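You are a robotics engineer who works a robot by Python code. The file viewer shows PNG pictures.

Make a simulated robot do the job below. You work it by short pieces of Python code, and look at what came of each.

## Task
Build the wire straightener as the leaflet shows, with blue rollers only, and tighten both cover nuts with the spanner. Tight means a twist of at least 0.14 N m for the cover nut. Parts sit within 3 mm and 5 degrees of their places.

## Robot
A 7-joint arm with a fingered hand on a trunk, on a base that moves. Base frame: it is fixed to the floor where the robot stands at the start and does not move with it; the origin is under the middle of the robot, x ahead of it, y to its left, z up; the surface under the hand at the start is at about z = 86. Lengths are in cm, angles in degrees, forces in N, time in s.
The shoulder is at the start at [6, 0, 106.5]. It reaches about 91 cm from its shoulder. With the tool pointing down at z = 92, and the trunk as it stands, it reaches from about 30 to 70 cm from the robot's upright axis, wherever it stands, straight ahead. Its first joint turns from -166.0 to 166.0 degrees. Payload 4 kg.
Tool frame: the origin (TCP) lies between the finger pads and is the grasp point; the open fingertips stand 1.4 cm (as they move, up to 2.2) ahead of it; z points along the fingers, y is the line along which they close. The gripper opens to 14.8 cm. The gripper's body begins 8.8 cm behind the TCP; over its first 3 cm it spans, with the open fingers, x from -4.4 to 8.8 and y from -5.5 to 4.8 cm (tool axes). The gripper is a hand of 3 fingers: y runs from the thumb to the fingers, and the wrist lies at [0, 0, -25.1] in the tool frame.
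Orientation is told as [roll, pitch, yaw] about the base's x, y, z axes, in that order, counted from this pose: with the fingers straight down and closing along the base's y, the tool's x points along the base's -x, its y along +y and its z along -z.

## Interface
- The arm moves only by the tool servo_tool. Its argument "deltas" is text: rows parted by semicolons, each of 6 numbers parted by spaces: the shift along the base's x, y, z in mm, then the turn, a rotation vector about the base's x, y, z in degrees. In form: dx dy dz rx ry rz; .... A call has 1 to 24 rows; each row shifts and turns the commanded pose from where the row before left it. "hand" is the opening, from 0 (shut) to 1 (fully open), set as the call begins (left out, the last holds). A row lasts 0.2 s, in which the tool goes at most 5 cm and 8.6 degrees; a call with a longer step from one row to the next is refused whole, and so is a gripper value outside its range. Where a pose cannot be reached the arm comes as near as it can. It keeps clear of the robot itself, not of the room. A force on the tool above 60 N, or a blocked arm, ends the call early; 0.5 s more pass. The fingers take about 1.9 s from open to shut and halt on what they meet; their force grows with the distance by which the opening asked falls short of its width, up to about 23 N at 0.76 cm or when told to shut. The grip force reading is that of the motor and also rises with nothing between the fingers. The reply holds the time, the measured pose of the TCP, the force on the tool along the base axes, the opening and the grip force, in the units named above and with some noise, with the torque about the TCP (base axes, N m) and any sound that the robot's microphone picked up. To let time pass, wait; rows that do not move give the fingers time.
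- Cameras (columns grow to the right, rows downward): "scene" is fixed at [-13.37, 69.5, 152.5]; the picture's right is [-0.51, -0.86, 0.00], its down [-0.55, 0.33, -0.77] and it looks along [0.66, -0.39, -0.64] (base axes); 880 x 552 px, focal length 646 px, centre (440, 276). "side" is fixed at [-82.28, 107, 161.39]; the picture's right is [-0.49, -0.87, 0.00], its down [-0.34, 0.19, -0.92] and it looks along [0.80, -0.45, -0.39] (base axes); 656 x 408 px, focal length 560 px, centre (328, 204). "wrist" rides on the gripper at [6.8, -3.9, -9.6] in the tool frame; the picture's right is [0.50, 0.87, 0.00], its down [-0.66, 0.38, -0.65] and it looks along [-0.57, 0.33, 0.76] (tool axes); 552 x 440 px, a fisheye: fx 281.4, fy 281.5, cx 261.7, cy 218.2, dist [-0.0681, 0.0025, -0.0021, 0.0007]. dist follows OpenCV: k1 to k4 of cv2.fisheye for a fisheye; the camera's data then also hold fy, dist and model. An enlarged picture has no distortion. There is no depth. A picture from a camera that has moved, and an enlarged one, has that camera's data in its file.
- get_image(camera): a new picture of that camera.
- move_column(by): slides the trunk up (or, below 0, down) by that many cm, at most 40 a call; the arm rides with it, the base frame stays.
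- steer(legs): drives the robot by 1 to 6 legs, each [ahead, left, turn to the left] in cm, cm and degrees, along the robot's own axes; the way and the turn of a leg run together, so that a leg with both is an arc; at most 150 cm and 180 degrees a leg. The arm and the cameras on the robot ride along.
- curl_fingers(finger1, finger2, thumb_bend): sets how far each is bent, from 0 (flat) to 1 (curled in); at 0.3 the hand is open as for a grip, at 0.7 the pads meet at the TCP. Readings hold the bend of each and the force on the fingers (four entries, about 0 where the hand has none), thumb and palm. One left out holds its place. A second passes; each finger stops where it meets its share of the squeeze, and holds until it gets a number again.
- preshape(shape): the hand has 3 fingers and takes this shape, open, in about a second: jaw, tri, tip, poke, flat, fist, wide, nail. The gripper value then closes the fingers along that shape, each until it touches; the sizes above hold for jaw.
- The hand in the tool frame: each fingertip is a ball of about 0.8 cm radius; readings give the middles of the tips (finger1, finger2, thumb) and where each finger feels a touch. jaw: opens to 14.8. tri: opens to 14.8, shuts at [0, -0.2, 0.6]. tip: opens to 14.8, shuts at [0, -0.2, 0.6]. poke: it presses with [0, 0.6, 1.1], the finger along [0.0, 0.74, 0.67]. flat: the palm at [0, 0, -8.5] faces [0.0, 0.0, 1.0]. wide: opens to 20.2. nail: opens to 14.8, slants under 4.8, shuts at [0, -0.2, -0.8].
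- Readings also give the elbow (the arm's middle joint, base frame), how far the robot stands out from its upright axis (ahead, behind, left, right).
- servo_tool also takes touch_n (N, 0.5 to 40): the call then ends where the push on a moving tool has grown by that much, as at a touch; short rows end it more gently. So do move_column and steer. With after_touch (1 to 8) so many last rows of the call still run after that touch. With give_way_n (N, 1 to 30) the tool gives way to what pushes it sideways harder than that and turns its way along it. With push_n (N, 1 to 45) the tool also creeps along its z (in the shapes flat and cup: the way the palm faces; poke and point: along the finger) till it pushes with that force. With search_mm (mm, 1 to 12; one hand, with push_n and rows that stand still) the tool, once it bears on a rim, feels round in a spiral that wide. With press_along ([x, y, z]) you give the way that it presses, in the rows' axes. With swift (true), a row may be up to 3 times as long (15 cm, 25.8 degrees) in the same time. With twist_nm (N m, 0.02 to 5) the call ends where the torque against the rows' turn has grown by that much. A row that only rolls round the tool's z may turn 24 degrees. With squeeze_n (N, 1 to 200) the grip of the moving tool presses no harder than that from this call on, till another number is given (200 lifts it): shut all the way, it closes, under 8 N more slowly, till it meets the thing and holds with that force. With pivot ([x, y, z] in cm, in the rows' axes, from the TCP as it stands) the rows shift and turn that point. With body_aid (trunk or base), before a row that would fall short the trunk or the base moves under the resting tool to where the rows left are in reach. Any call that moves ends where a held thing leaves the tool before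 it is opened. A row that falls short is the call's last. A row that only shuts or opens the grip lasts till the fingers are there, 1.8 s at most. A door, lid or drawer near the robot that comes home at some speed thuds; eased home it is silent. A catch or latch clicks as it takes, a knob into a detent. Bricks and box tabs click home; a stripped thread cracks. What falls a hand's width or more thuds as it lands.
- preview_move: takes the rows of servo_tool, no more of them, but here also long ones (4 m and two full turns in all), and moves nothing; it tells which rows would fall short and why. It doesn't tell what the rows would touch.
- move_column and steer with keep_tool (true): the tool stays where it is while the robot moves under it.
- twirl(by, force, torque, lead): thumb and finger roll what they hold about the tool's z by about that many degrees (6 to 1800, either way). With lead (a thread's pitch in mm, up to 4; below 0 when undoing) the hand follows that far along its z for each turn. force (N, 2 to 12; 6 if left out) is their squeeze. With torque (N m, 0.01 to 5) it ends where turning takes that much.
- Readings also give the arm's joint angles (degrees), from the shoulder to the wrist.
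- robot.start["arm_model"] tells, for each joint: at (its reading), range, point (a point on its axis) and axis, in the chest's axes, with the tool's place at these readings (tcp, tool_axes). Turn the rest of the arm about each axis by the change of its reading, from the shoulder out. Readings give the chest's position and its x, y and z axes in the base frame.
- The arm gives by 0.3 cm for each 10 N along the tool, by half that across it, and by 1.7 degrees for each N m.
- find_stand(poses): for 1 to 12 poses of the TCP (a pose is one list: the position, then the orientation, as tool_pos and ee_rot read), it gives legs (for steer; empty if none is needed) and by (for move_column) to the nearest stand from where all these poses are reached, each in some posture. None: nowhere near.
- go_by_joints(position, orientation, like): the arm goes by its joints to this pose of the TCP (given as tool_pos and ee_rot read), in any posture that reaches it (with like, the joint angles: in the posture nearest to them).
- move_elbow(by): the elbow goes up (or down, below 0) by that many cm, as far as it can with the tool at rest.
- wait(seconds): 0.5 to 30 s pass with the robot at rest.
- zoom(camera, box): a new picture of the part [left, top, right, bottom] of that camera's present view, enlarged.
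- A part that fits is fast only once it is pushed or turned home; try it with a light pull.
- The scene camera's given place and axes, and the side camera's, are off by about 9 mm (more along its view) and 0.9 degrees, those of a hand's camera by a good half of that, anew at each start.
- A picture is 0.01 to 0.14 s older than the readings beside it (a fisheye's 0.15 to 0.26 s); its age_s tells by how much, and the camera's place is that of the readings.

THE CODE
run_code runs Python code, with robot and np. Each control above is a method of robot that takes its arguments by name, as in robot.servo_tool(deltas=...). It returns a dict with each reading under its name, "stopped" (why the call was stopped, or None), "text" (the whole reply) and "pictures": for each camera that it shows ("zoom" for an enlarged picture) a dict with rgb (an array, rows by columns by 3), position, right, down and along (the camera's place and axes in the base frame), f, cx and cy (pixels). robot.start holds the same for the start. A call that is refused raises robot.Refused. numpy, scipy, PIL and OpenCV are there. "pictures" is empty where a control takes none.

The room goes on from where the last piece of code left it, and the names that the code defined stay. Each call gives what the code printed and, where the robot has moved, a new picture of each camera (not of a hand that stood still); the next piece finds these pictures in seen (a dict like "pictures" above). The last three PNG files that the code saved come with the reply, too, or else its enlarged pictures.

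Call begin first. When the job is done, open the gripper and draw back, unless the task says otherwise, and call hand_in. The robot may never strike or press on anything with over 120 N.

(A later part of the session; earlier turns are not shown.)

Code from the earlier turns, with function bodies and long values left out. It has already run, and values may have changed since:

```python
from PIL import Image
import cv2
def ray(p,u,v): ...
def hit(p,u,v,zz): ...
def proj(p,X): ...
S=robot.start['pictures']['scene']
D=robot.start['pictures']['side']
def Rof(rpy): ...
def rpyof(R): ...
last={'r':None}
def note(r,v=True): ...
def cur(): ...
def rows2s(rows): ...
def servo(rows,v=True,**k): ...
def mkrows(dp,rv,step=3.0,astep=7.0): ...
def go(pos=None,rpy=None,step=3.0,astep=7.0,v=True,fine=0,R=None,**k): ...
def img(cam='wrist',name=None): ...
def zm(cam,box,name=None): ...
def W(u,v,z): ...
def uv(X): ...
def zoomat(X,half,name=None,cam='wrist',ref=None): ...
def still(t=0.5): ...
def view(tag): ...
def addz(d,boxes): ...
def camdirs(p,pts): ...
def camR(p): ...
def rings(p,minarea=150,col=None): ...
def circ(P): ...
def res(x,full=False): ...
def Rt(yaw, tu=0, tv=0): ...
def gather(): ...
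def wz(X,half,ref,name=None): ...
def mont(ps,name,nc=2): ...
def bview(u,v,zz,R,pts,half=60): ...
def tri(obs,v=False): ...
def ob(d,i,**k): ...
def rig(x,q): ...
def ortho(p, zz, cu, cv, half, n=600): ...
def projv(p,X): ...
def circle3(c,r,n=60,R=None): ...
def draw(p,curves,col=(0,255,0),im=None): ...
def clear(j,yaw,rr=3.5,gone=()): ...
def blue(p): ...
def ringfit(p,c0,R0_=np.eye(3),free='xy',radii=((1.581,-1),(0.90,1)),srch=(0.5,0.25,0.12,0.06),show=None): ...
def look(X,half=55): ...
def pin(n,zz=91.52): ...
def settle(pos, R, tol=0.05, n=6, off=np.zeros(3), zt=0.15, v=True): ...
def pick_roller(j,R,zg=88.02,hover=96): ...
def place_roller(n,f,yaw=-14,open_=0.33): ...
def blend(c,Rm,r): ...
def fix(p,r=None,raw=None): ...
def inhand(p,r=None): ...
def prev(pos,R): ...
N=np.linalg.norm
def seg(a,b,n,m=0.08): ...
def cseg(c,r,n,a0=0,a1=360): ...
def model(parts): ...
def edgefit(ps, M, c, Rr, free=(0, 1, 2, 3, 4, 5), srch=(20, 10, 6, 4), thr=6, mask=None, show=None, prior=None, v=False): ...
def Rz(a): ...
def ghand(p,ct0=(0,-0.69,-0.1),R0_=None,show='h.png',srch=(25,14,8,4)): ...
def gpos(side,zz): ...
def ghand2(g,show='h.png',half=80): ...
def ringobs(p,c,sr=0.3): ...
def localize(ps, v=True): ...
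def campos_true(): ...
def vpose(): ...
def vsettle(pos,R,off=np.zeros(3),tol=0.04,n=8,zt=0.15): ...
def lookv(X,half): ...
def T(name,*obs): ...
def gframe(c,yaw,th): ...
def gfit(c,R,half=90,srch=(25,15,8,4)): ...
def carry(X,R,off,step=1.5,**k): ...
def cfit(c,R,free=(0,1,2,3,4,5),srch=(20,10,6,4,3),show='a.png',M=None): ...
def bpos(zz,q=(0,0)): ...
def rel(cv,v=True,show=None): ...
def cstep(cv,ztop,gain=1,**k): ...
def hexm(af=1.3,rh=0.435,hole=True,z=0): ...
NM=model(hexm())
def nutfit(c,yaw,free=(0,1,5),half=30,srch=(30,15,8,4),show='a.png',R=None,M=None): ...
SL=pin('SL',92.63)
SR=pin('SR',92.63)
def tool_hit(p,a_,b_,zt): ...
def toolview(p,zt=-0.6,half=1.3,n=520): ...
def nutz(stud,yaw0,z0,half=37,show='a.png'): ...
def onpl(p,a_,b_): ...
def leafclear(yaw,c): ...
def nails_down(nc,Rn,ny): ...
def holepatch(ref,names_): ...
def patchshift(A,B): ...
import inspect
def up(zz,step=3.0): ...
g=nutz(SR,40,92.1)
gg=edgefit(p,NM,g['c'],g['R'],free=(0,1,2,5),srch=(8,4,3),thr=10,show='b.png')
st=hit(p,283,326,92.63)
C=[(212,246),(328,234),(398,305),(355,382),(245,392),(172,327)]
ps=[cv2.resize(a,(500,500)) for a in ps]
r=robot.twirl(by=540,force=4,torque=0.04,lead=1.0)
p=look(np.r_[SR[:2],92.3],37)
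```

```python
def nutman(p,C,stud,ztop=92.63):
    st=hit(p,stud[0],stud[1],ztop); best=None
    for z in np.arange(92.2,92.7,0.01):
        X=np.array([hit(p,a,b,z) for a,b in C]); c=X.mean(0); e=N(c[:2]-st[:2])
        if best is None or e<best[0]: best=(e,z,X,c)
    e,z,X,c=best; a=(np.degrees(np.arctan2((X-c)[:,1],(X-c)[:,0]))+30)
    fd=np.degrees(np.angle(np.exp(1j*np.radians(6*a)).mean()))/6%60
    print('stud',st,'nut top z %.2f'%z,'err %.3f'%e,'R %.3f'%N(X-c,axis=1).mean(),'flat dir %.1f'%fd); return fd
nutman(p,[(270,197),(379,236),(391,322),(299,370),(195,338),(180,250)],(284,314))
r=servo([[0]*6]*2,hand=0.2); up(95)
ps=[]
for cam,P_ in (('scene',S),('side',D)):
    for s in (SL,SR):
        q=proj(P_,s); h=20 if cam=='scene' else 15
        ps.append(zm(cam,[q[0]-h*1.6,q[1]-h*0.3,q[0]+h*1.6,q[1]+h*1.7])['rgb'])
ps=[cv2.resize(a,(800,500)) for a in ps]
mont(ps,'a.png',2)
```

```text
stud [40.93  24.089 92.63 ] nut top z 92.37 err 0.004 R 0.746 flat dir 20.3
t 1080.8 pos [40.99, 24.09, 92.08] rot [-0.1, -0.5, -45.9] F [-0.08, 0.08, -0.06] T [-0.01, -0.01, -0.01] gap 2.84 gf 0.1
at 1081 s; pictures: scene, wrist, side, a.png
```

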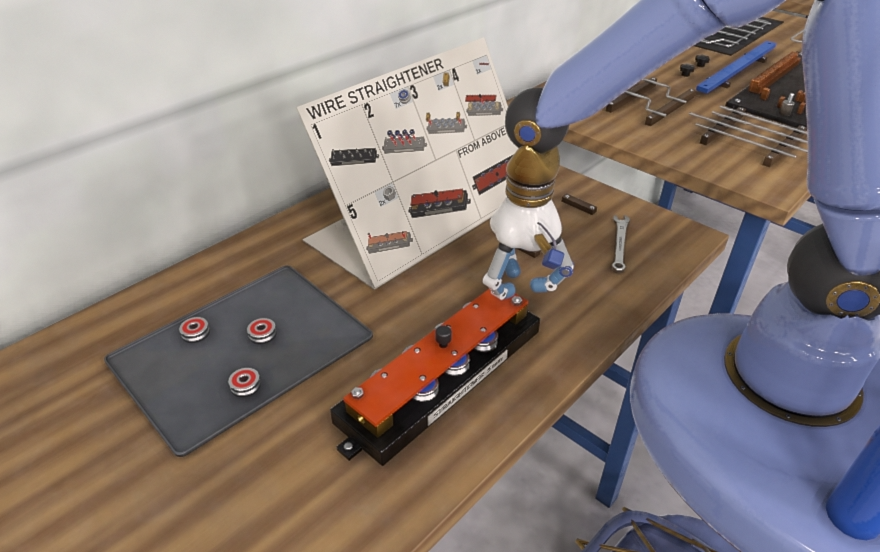

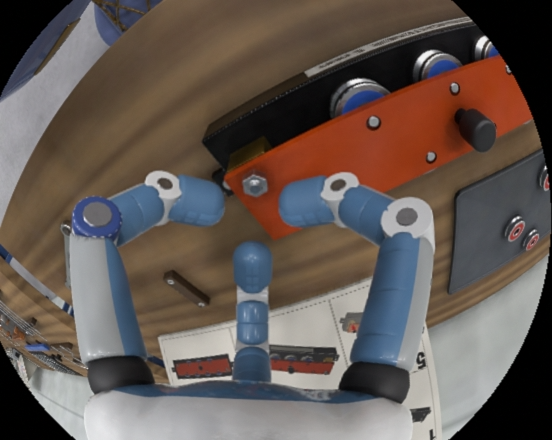

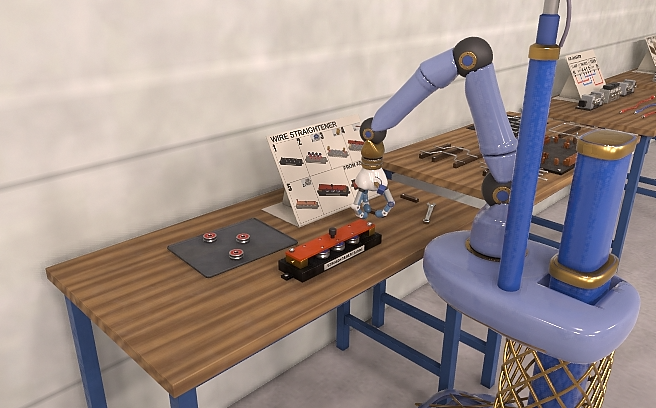

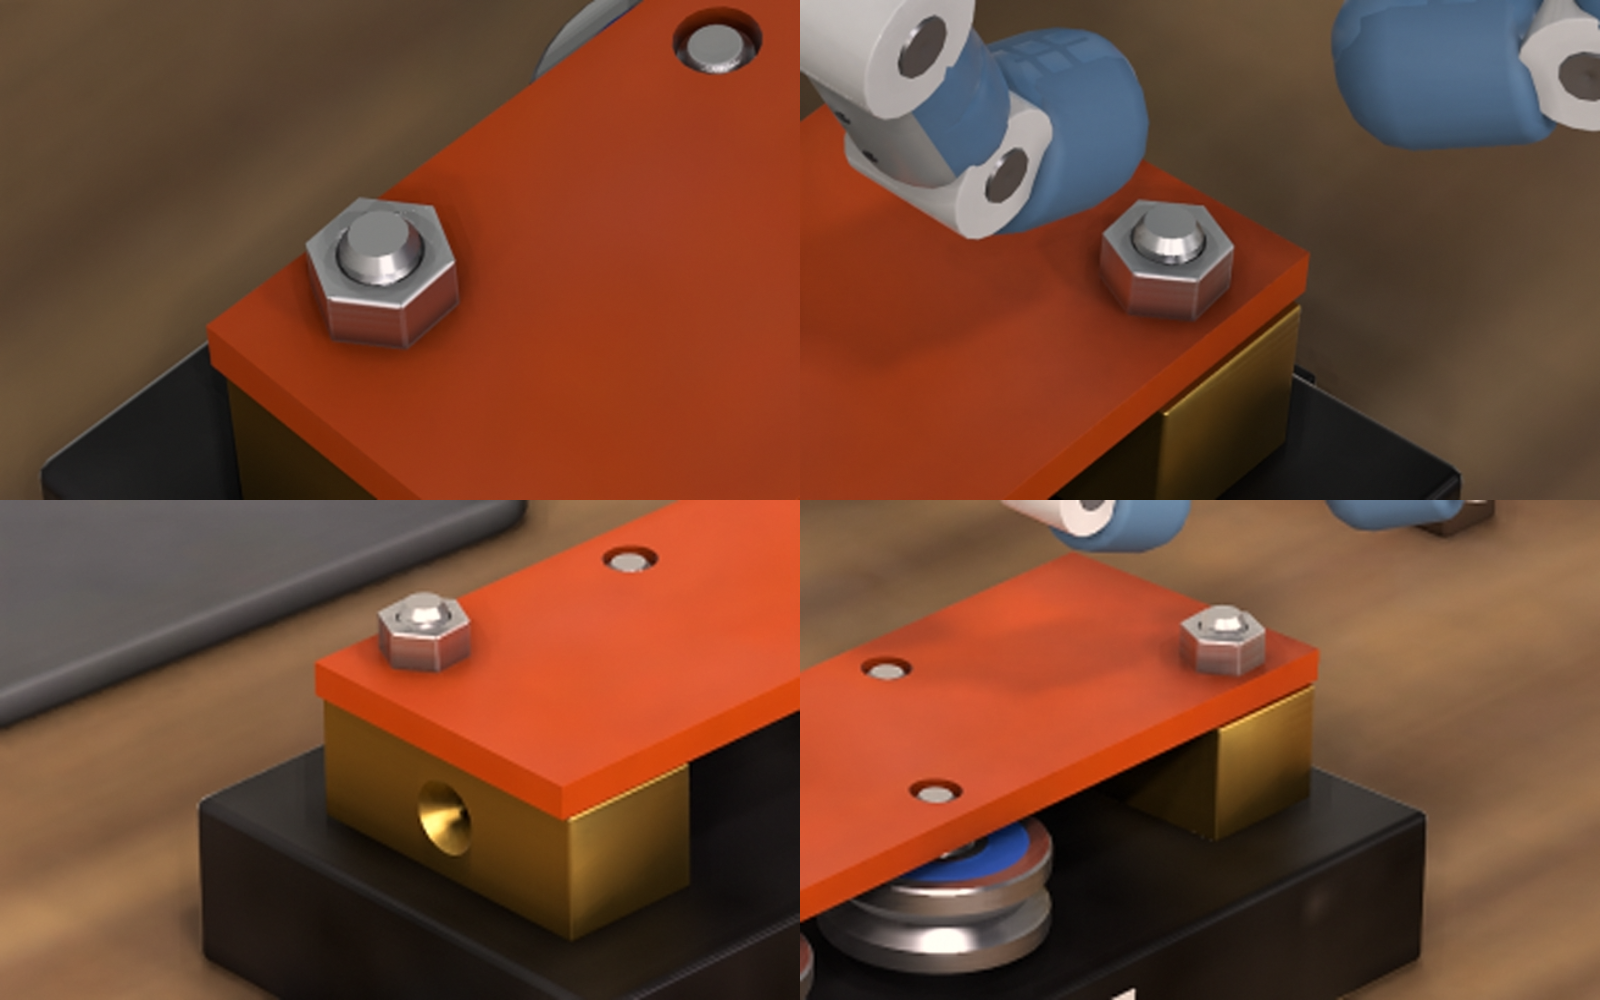

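```python
up(100)
r=servo([[0]*6]*2,hand=0.3)
c=W(46.4,-16.5,86.3)
go(np.r_[c[:2],98],R=Rt(-45))
ps=zm('scene',[580,200,680,290],'a.png')
```

```text
t 1083.2 pos [40.86, 24.1, 99.74] rot [-0.1, -0.5, -45.8] F [0.02, 0.07, 0.02] T [0.03, 0.03, -0.03] gap 4.67 gf 0.1 
t 1085.8 pos [49.23, -3.59, 98.21] rot [0.2, 0.0, -45.4] F [1.0, -0.5, -0.1] T [0.01, -0.01, -0.01] gap 4.67 gf 0.2
at 1086 s; pictures: scene, wrist, side, a.png
```

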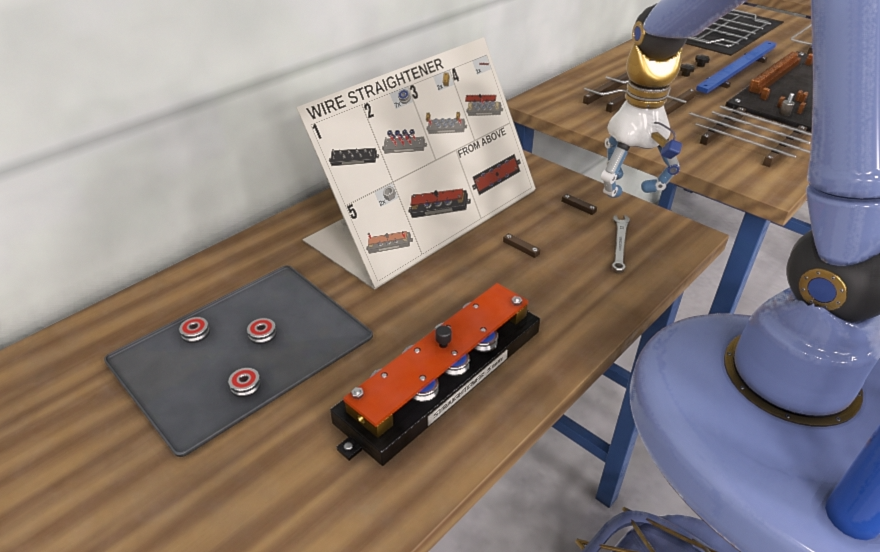

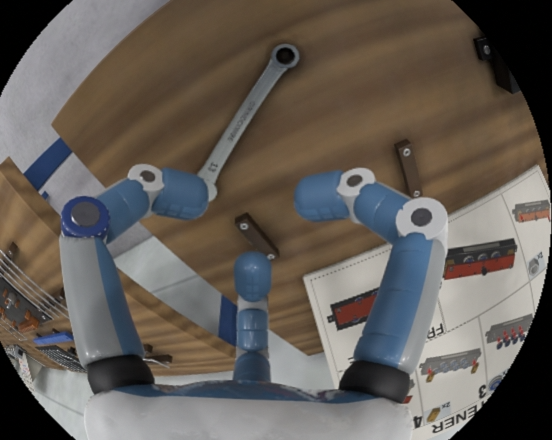

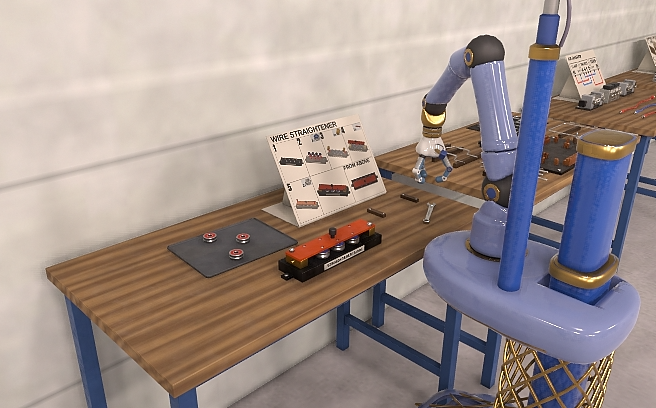

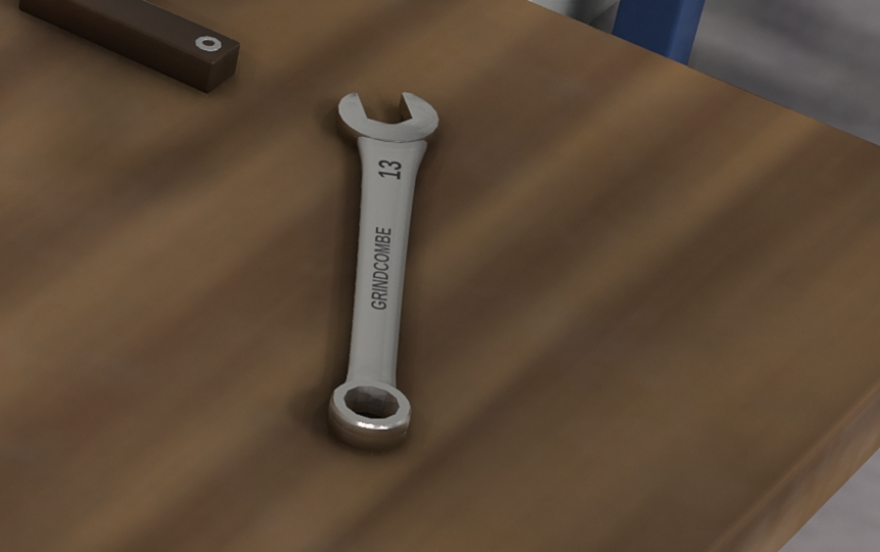

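```python
r=servo([[0]*6]*4,hand=0.7)
c=W(46.4,-16.5,86.3)
go(np.r_[c[:2]+np.array([2,-2]),94],R=Rt(-45))
r=still(0.5); ref=img('wrist'); pa=wz(c,135,ref)
f=fix(ref)
Image.fromarray(ortho(pa,86.5,46.4,-16.5,11,900)).save('a.png')
Image.fromarray(pa['rgb']).save('b.png')
print(r['fingertips'])
```

```text
t 1087.4 pos [49.23, -3.56, 98.22] rot [0.2, 0.0, -45.4] F [0.08, -0.03, -0.05] T [-0.04, 0.01, 0.0] gap 10.02 gf 0.2 
t 1088.2 pos [50.99, -5.4, 93.85] rot [0.3, 0.1, -44.8] F [-0.4, -0.3, -0.4] T [0.02, 0.02, -0.02] gap 10.04 gf 0.0 
[[5.07, 2.9, 0.66], [-5.22, 2.98, 0.56], [0.02, -6.05, 0.62]]
at 1089 s; pictures: scene, wrist, side, a.png, b.png
```

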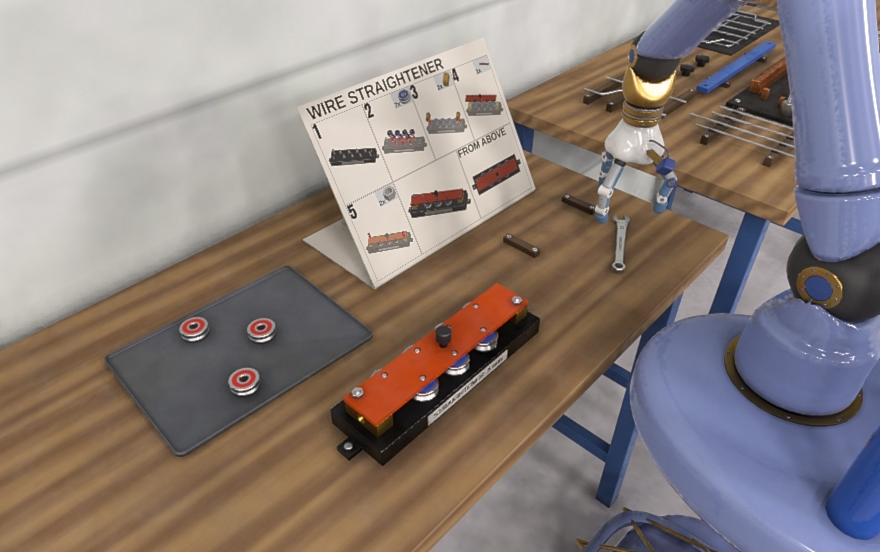

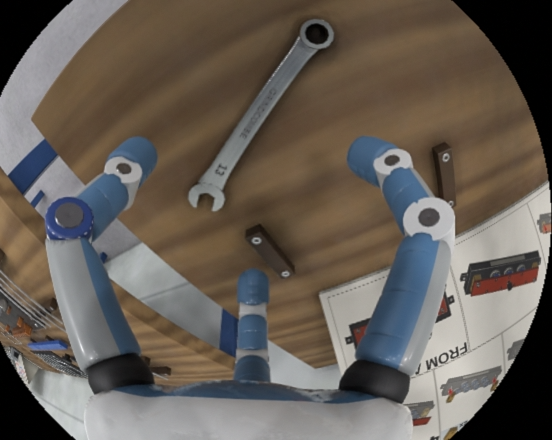

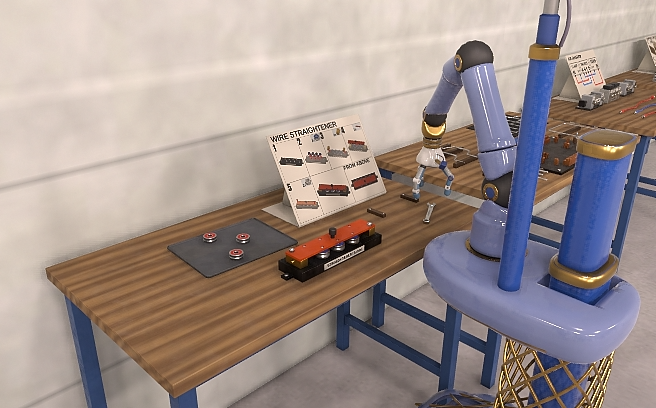

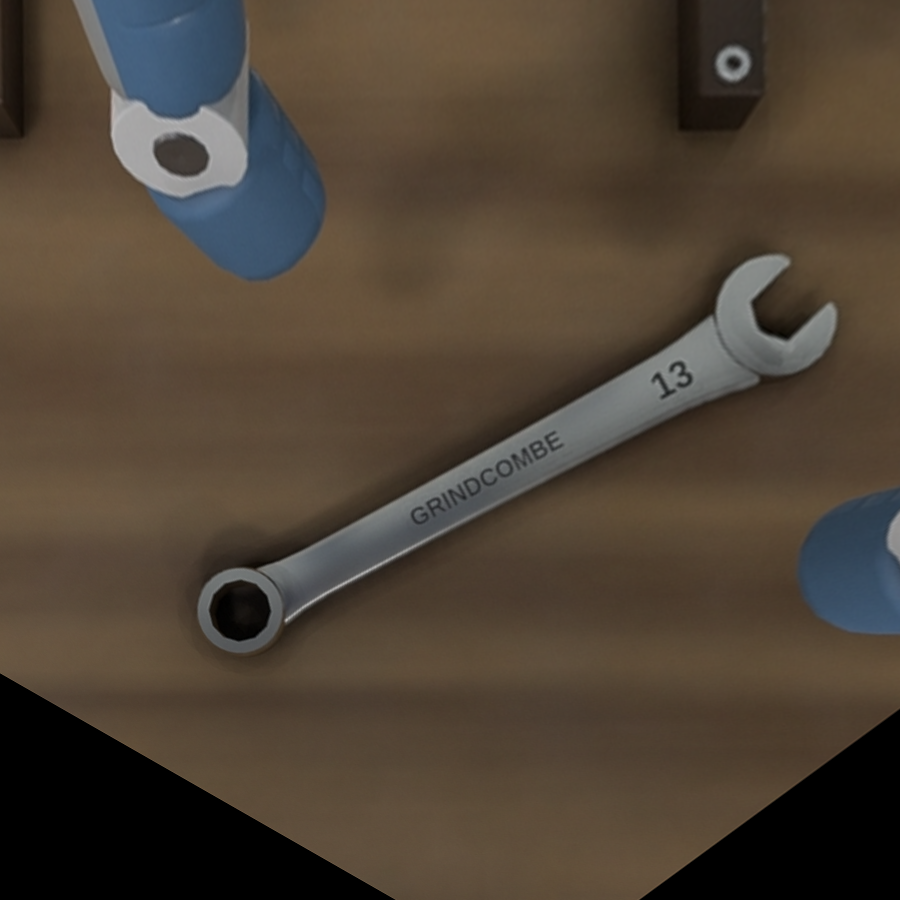

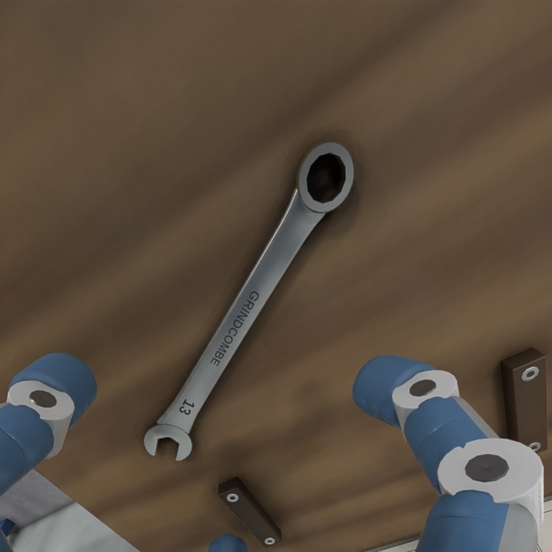

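```python
def opx(x,y,cu,cv,half,n,z): return W(cu-(y/n*2*half-half),cv-(x/n*2*half-half),z)
RG=opx(240,610,46.4,-16.5,11,900,86.6); OE=opx(787,305,46.4,-16.5,11,900,86.5)
print(uv(RG),uv(OE),N(RG-OE),np.degrees(np.arctan2(*(RG-OE)[[1,0]])))
a1=wz(RG,37,ref); a2=wz(OE,37,ref)
mid=(RG+OE)/2
go(np.r_[mid[:2],93],R=Rt(-45))
go(np.r_[mid[:2]+np.array([-2.8,-3.0]),90.5],R=Rt(15))
r=still(0.5); ref=img('wrist'); b1=wz(RG,37,ref); b2=wz(OE,37,ref); b3=wz(mid,150,ref)
mont([a1['rgb'],a2['rgb'],b1['rgb'],b2['rgb']],'a.png',2); Image.fromarray(b3['rgb']).save('b.png')
```

```text
[ 42.489 -11.367  86.6  ] [ 49.944 -24.738  86.5  ] 15.309536929236435 134.6434622466847
t 1089.4 pos [49.28, -5.17, 93.1] rot [-0.3, 0.3, -44.9] F [0.6, -0.5, -0.3] T [-0.02, 0.04, -0.02] gap 10.04 gf 0.1 
t 1091.7 pos [46.79, -8.15, 90.54] rot [0.1, -0.1, 15.0] F [-0.1, 0.7, -0.3] T [-0.02, 0.03, -0.01] gap 10.04 gf 0.0
at 1092 s; pictures: scene, wrist, side, a.png, b.png
```

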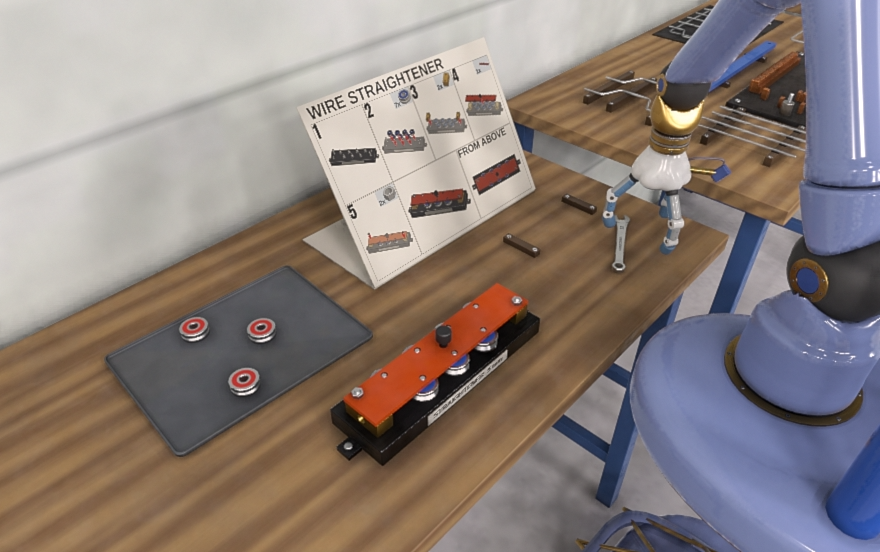

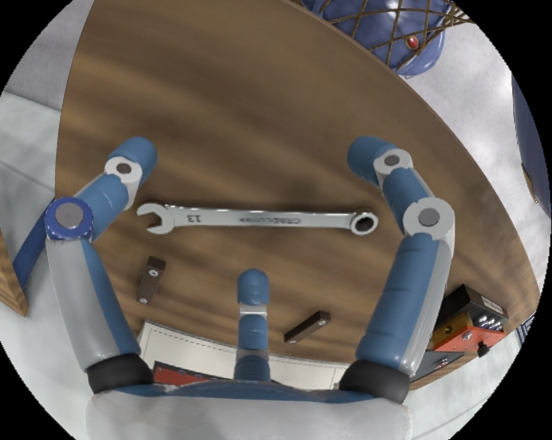

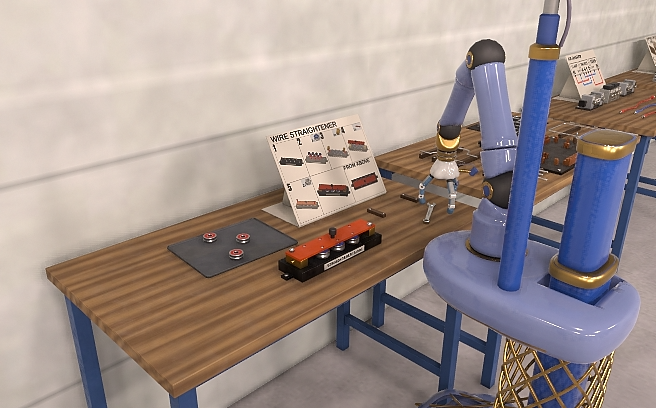

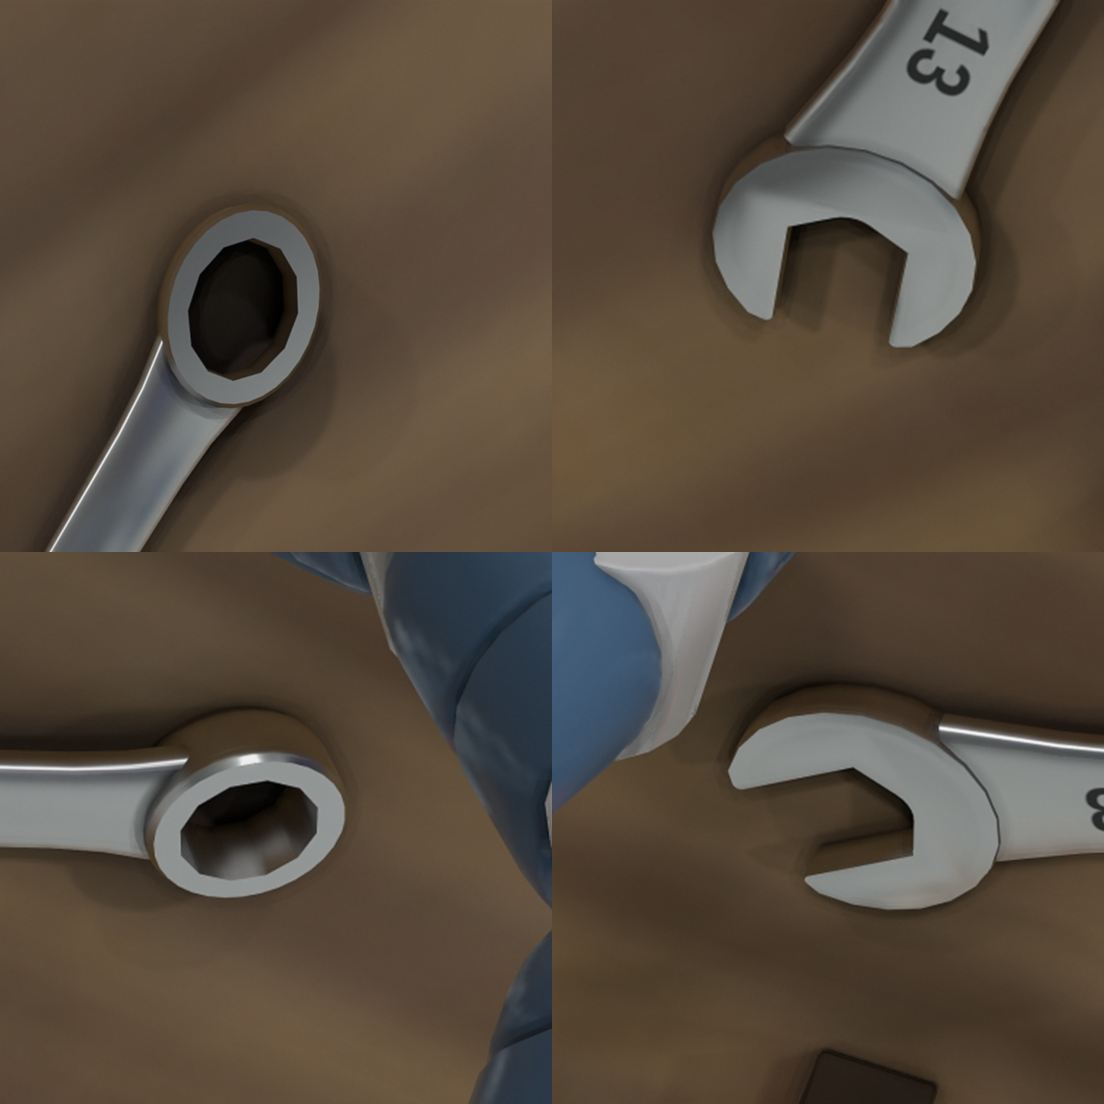

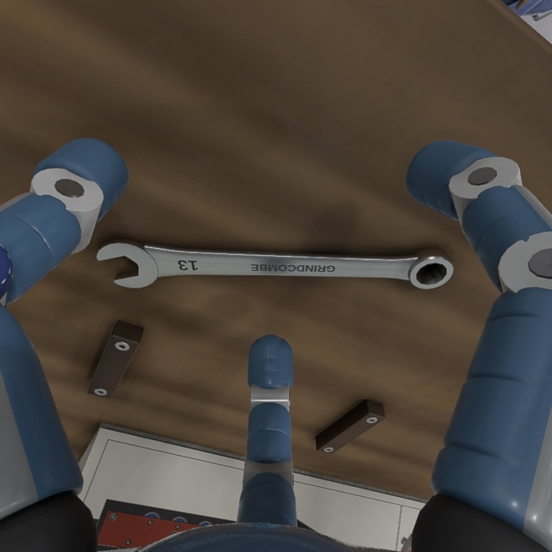

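```python
o=552
J1=T('throat corner A',(a2,789-o,227),(b2,853-o,767-o))
J2=T('throat corner B',(a2,907-o,253),(b2,913-o,856-o))
J3=T('tip A',(a2,772-o,319),(b2,738-o,789-o))
J4=T('tip B',(a2,890-o,344),(b2,805-o,878-o))
J5=T('throat mid',(a2,850-o,217),(b2,907-o,802-o))
print('width',N(J1-J2),N(J3-J4),'depth',N(J1-J3),N(J2-J4))
for a,b in((J1,J3),(J2,J4)): print('dir',np.degrees(np.arctan2(*(b-a)[[1,0]])))
RC=T('ring',(a1,243,309),(b1,249,831-o))
S1=T('shank end at jaw',(a2,787-o,137),(b2,941-o,722-o))
S2=T('shank end at jaw2',(a2,961-o,197),(b2,999-o,860-o))
ims=[ortho(a1,RC[2],*uv(RC)[:2],2,500),ortho(b1,RC[2],*uv(RC)[:2],2,500),ortho(a2,J1[2],*uv(OE)[:2],2.5,500),ortho(b2,J1[2],*uv(OE)[:2],2.5,500)]
mont(ims,'a.png',2)
```

```text
throat corner A [ 49.175 -24.925  86.317] [0.057, 0.057]
throat corner B [ 50.119 -23.964  86.366] [0.061, 0.061]
tip A [ 50.149 -25.958  86.298] [0.06, 0.06]
tip B [ 51.136 -24.963  86.329] [0.059, 0.059]
throat mid [ 49.425 -24.261  86.281] [0.055, 0.055]
width 1.3479372058340444 1.4007066384692457 depth 1.4199274482726432 1.4258030472120087
dir -31.153778800254265
dir -29.00254801019515
ring [ 42.466 -11.417  86.709] [0.06, 0.06]
shank end at jaw [ 48.274 -24.276  86.116] [0.036, 0.036]
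shank end at jaw2 [ 49.881 -23.067  86.182] [0.058, 0.058]
at 1092 s; pictures: a.png
```

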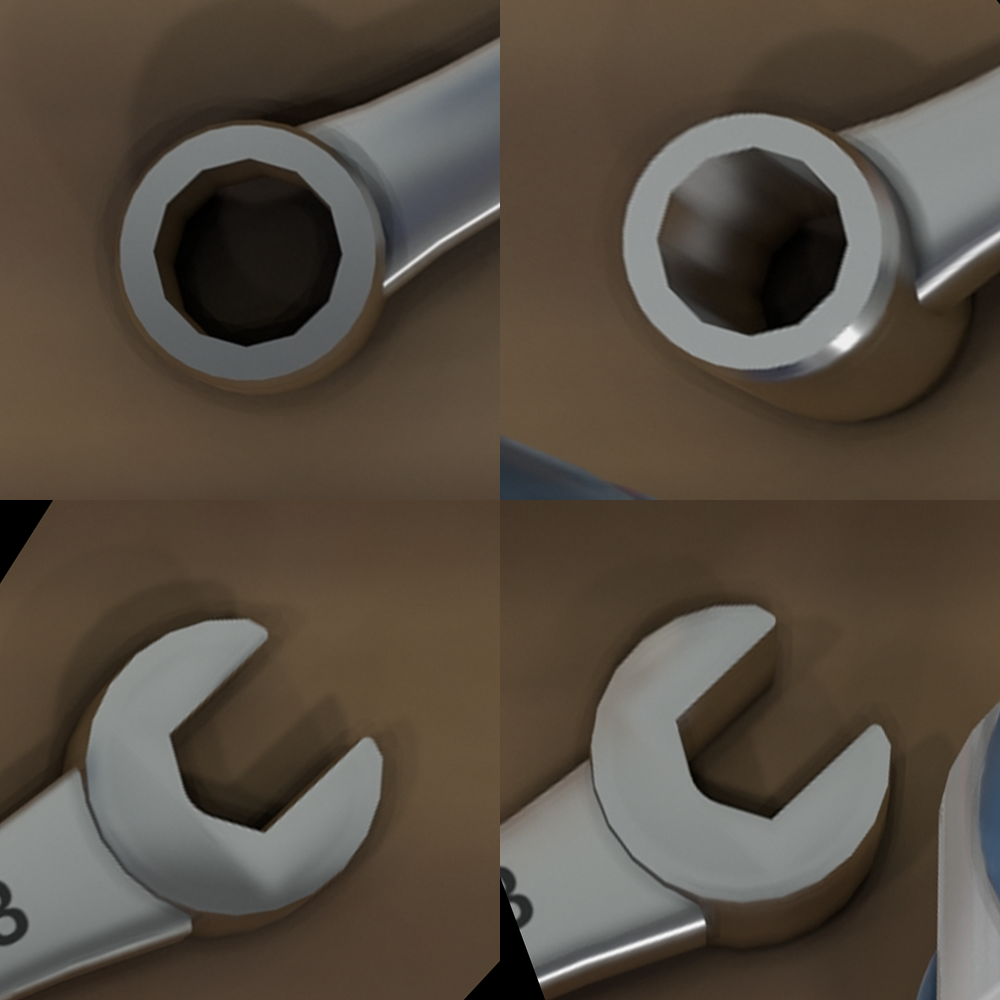

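```python
SP_RG=RC.copy(); SP_J=W(49.91,-24.71,86.33); SP_phi=np.degrees(np.arctan2(*(SP_RG-SP_J)[[1,0]])); print(SP_RG,SP_J,SP_phi,N(SP_RG-SP_J))
def dirv(a): return np.array([np.cos(np.radians(a)),np.sin(np.radians(a)),0])
GP=SP_J+7.5*dirv(SP_phi)
up(95)
go(np.r_[GP[:2],95],R=Rt(-100),v=False); r=go(np.r_[GP[:2],95],R=Rt(SP_phi)); print(r['joint angles'],r['elbow'])
for b in (0.45,0.5,0.55,0.6,0.65):
    r=note(robot.curl_fingers(finger1=b,finger2=b,thumb_bend=b),False); print(b,r['bend'],r['fingertips'],r['shape'])
r=note(robot.preshape(shape='nail'),False)
for h in (0.4,0.3,0.22):
    r=servo([[0]*6]*2,hand=h,v=False); print(h,r['bend'],r['fingertips'])
```

```text
[43.972  0.347 86.709] [ 54.698 -10.473  86.33 ] 134.7492405156622 15.240500801288302
t 1100.8 pos [49.43, -5.04, 94.96] rot [0.0, 0.3, 134.8] F [0.2, 1.0, -0.3] T [0.02, 0.01, 0.0] gap 10.04 gf 0.1 
[-20.3, 28.7, -58.0, 117.8, 31.7, 50.4, 94.8] [27.83, 11.01, 138.32]
0.45 [0.45, 0.45, 0.45] [[4.68, 2.74, 0.58], [-4.67, 2.77, 0.67], [-0.08, -5.38, 0.59]] fingers
0.5 [0.49, 0.49, 0.5] [[4.05, 2.32, 0.59], [-3.95, 2.22, 0.67], [-0.02, -4.43, 0.6]] fingers
0.55 [0.53, 0.53, 0.54] [[3.41, 1.97, 0.58], [-3.41, 1.95, 0.57], [0.01, -3.82, 0.63]] fingers
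0.6 [0.55, 0.55, 0.59] [[3.13, 1.84, 0.73], [-3.04, 1.83, 0.72], [0.12, -2.89, 0.65]] fingers
0.65 [0.57, 0.58, 0.62] [[2.68, 1.53, 0.71], [-2.69, 1.49, 0.71], [0.05, -2.35, 0.62]] fingers
0.4 [0.56, 0.56, 0.45] [[3.3, 1.87, -0.2], [-3.15, 1.8, -0.2], [0.0, -3.74, -0.04]]
0.3 [0.63, 0.63, 0.51] [[2.55, 1.46, -0.81], [-2.52, 1.37, -0.87], [-0.02, -3.08, -0.78]]
0.22 [0.67, 0.67, 0.55] [[2.04, 1.12, -0.86], [-1.97, 1.19, -0.78], [0.01, -2.44, -0.87]]
at 1113 s; pictures: scene, wrist, side
```

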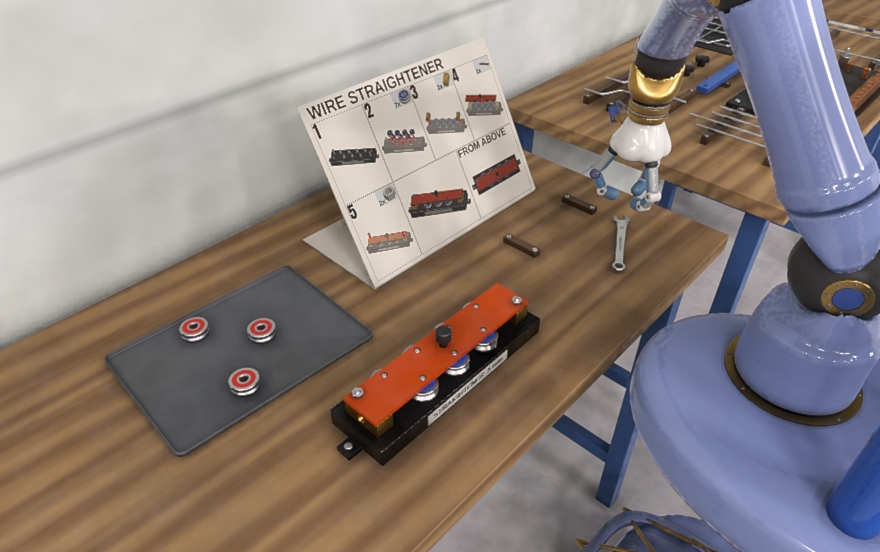

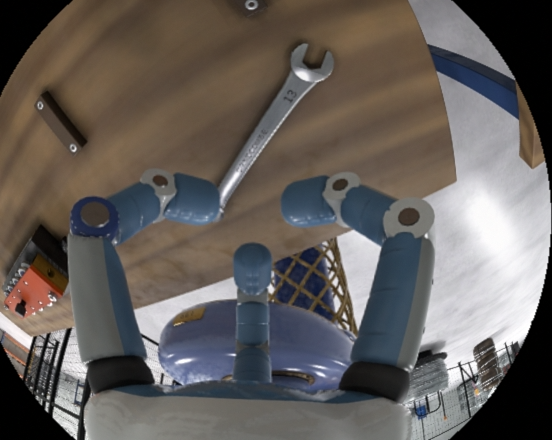

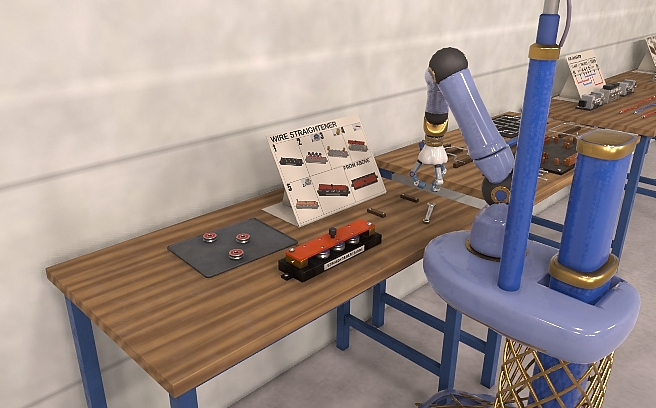

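```python
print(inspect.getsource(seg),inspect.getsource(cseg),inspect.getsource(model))
go(np.r_[GP[:2]+1.0*dirv(SP_phi+90)[:2],89.5],R=Rt(SP_phi),hand=0.3)
r=still(0.5); ref=img('wrist'); c2=wz(SP_J,45,ref); c3=wz(GP,60,ref)
def orth2(p,O,ang,half,n=600,hx=None):
    # plan view at O's height, x axis (ang) to the right
    hx=hx or half; nx=int(n*hx/half)
    gx=(np.arange(nx)+0.5)/nx*2*hx-hx; gy=(np.arange(n)+0.5)/n*2*half-half
    X=O[None,None,:]+gx[None,:,None]*dirv(ang)-gy[:,None,None]*dirv(ang+90)
    q=projv(p,X.reshape(-1,3)).reshape(n,nx,2).astype(np.float32)-0.5
    return cv2.remap(p['rgb'],q[...,0],q[...,1],cv2.INTER_CUBIC)
mont([orth2(c2,SP_J,SP_phi+195,2.5,500),orth2(a2,SP_J,SP_phi+195,2.5,500),orth2(b2,SP_J,SP_phi+195,2.5,500),orth2(c3,np.r_[GP[:2],86.3],SP_phi+180,2.5,500)],'a.png',2)
```

```text
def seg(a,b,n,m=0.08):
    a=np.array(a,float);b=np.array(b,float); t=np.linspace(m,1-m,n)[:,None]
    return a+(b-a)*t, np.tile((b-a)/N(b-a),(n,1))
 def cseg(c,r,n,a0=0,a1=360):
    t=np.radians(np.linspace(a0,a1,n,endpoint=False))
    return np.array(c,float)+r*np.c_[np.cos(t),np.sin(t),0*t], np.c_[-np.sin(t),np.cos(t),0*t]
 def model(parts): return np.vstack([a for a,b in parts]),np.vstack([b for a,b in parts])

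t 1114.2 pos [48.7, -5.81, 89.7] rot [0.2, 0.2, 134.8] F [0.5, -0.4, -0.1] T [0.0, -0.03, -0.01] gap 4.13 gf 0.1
at 1115 s; pictures: scene, wrist, side, a.png
```

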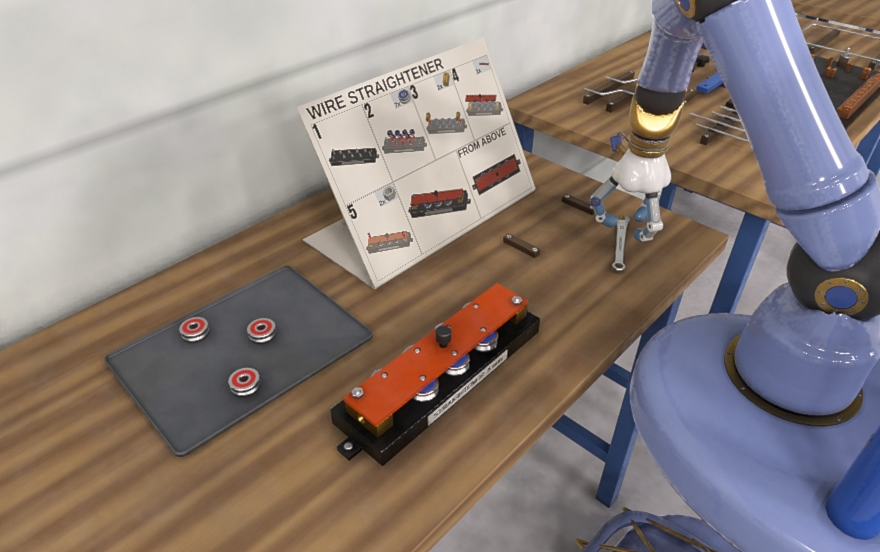

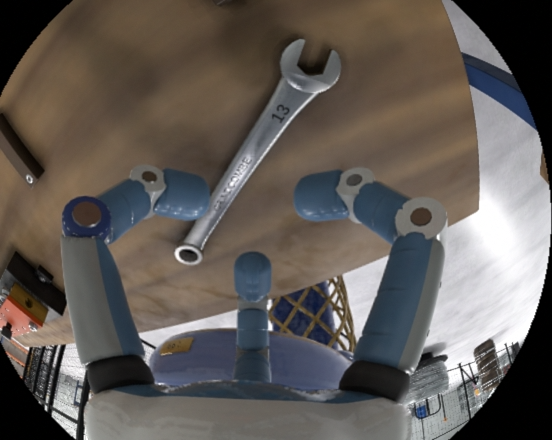

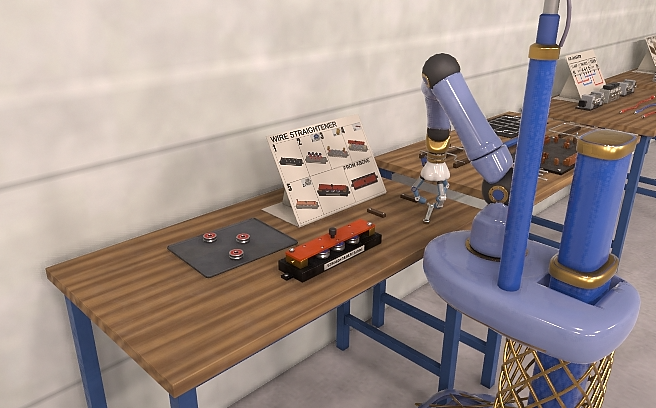

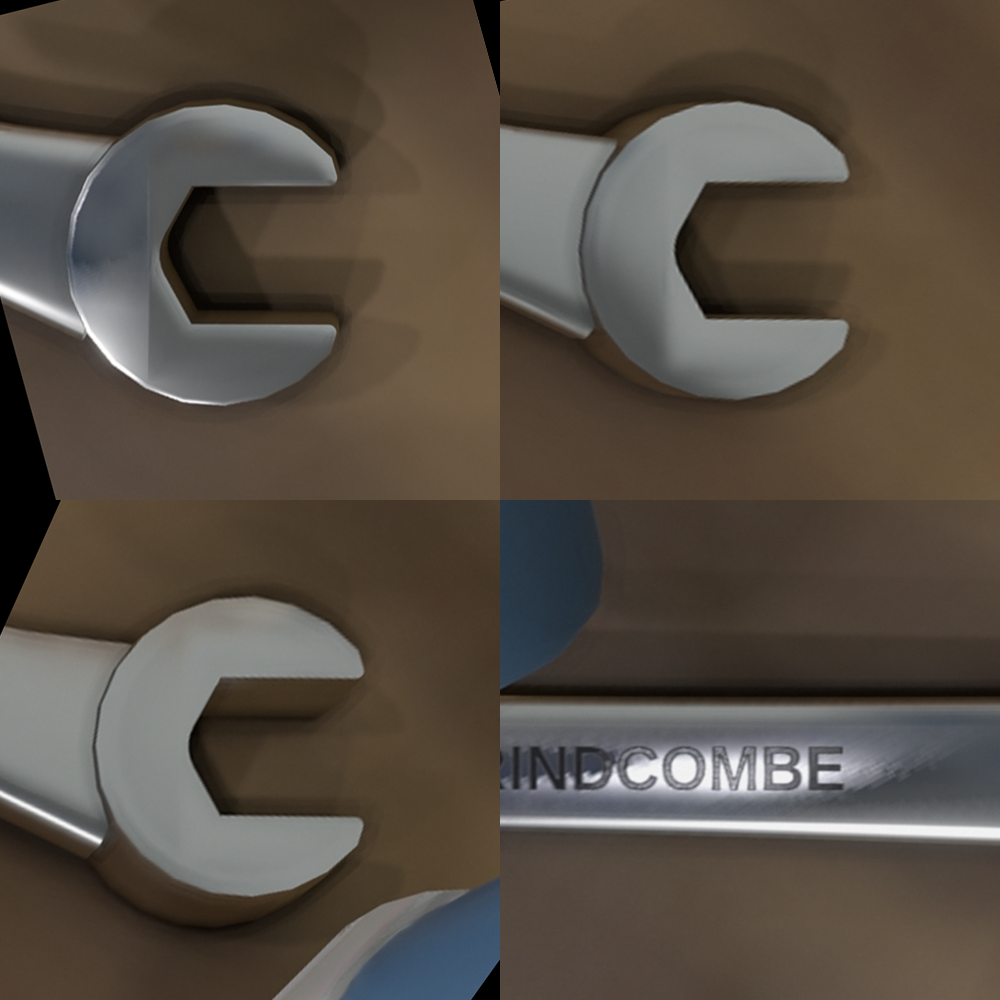

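```python
s_=0.0098
def P_(x,y): return [(x-231)*s_,-(y-254.5)*s_,0]
JM=model([seg(P_(192,186),P_(328,186),14),seg(P_(192,323),P_(328,323),14),seg(P_(192,186),P_(164,237),6),seg(P_(192,323),P_(164,272),6),
          cseg(P_(222,254.5),149*s_,16,45,140),cseg(P_(222,254.5),149*s_,16,225,318)])
for nm,p in (('c2',c2),('a2',a2),('b2',b2)):
    g=edgefit(p,JM,SP_J,Rz(SP_phi+195),free=(0,1,2,5),srch=(25,12,6,3),thr=10,show='a.png' if nm=='c2' else None); print(nm,g['c'],g['yaw'],g['inl'],g['n'])
d=b2['position']-SP_J; print('thick',0.40/abs(d@dirv(SP_phi+285)/d[2]))
d=c2['position']-SP_J; print('thick',0.14/abs(d@dirv(SP_phi+285)/d[2]))
d=b1['position']-SP_RG; print('ring thick',0.79/(N(d[:2])/d[2]))
print(f.keys() if isinstance(f,dict) else '')
X,e=tri([(c2,tuple(proj(c2,SP_J+(-0.58)*dirv(SP_phi+195)+0.64*dirv(SP_phi+285)))),(b2,(913-552,856-552))]); print(X,e)
```

```text
c2 [ 54.532 -10.346  86.687] -30.32515469464443 60 68
a2 [ 54.419 -10.309  86.615] -30.24380249429949 60 72
b2 [ 54.454 -10.572  86.662] -30.910536295658105 59 71
thick 0.5537300780586925
thick 0.6506341110488422
ring thick 0.7433839770725743
dict_keys(['position', 'right', 'down', 'along', 'f', 'cx', 'cy', 'fy', 'dist', 'model', 'age_s', 'rgb', 'fixed', 'Rtool', 'ptool'])
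[54.583 -9.686 86.537] [0.079, 0.079]
at 1115 s; pictures: a.png
```

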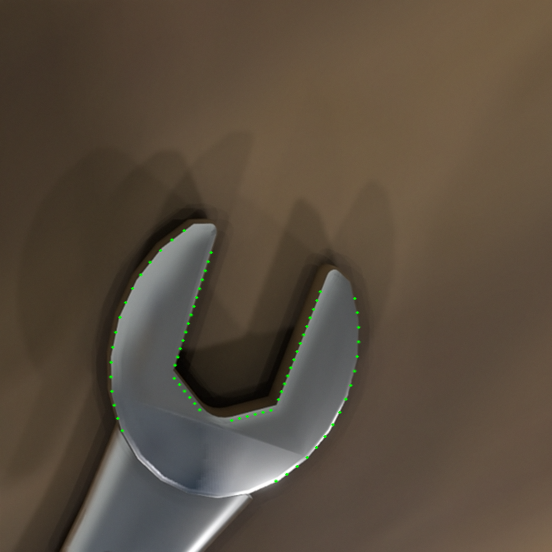

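```python
SP_J=np.array([54.52,-10.36,86.62]); SP_phi=134.7
GP=SP_J+7.45*dirv(SP_phi)
Rg=Rt(SP_phi); tp=GP+1.05*dirv(SP_phi+90)
settle(np.r_[tp[:2],87.1],Rg,tol=0.06)
p=look(GP,60)
Image.fromarray(orth2(p,np.r_[GP[:2],86.5],SP_phi+180,3,600)).save('a.png')
print(last['r']['fingertips'])
```

```text
settled err [0.033 0.047 0.04 ] rot [-0.3, 0.0, 134.9] n 3
[[2.63, 1.5, -0.82], [-2.54, 1.54, -0.77], [-0.03, -3.01, -0.86]]
at 1117 s; pictures: scene, wrist, side, a.png
```

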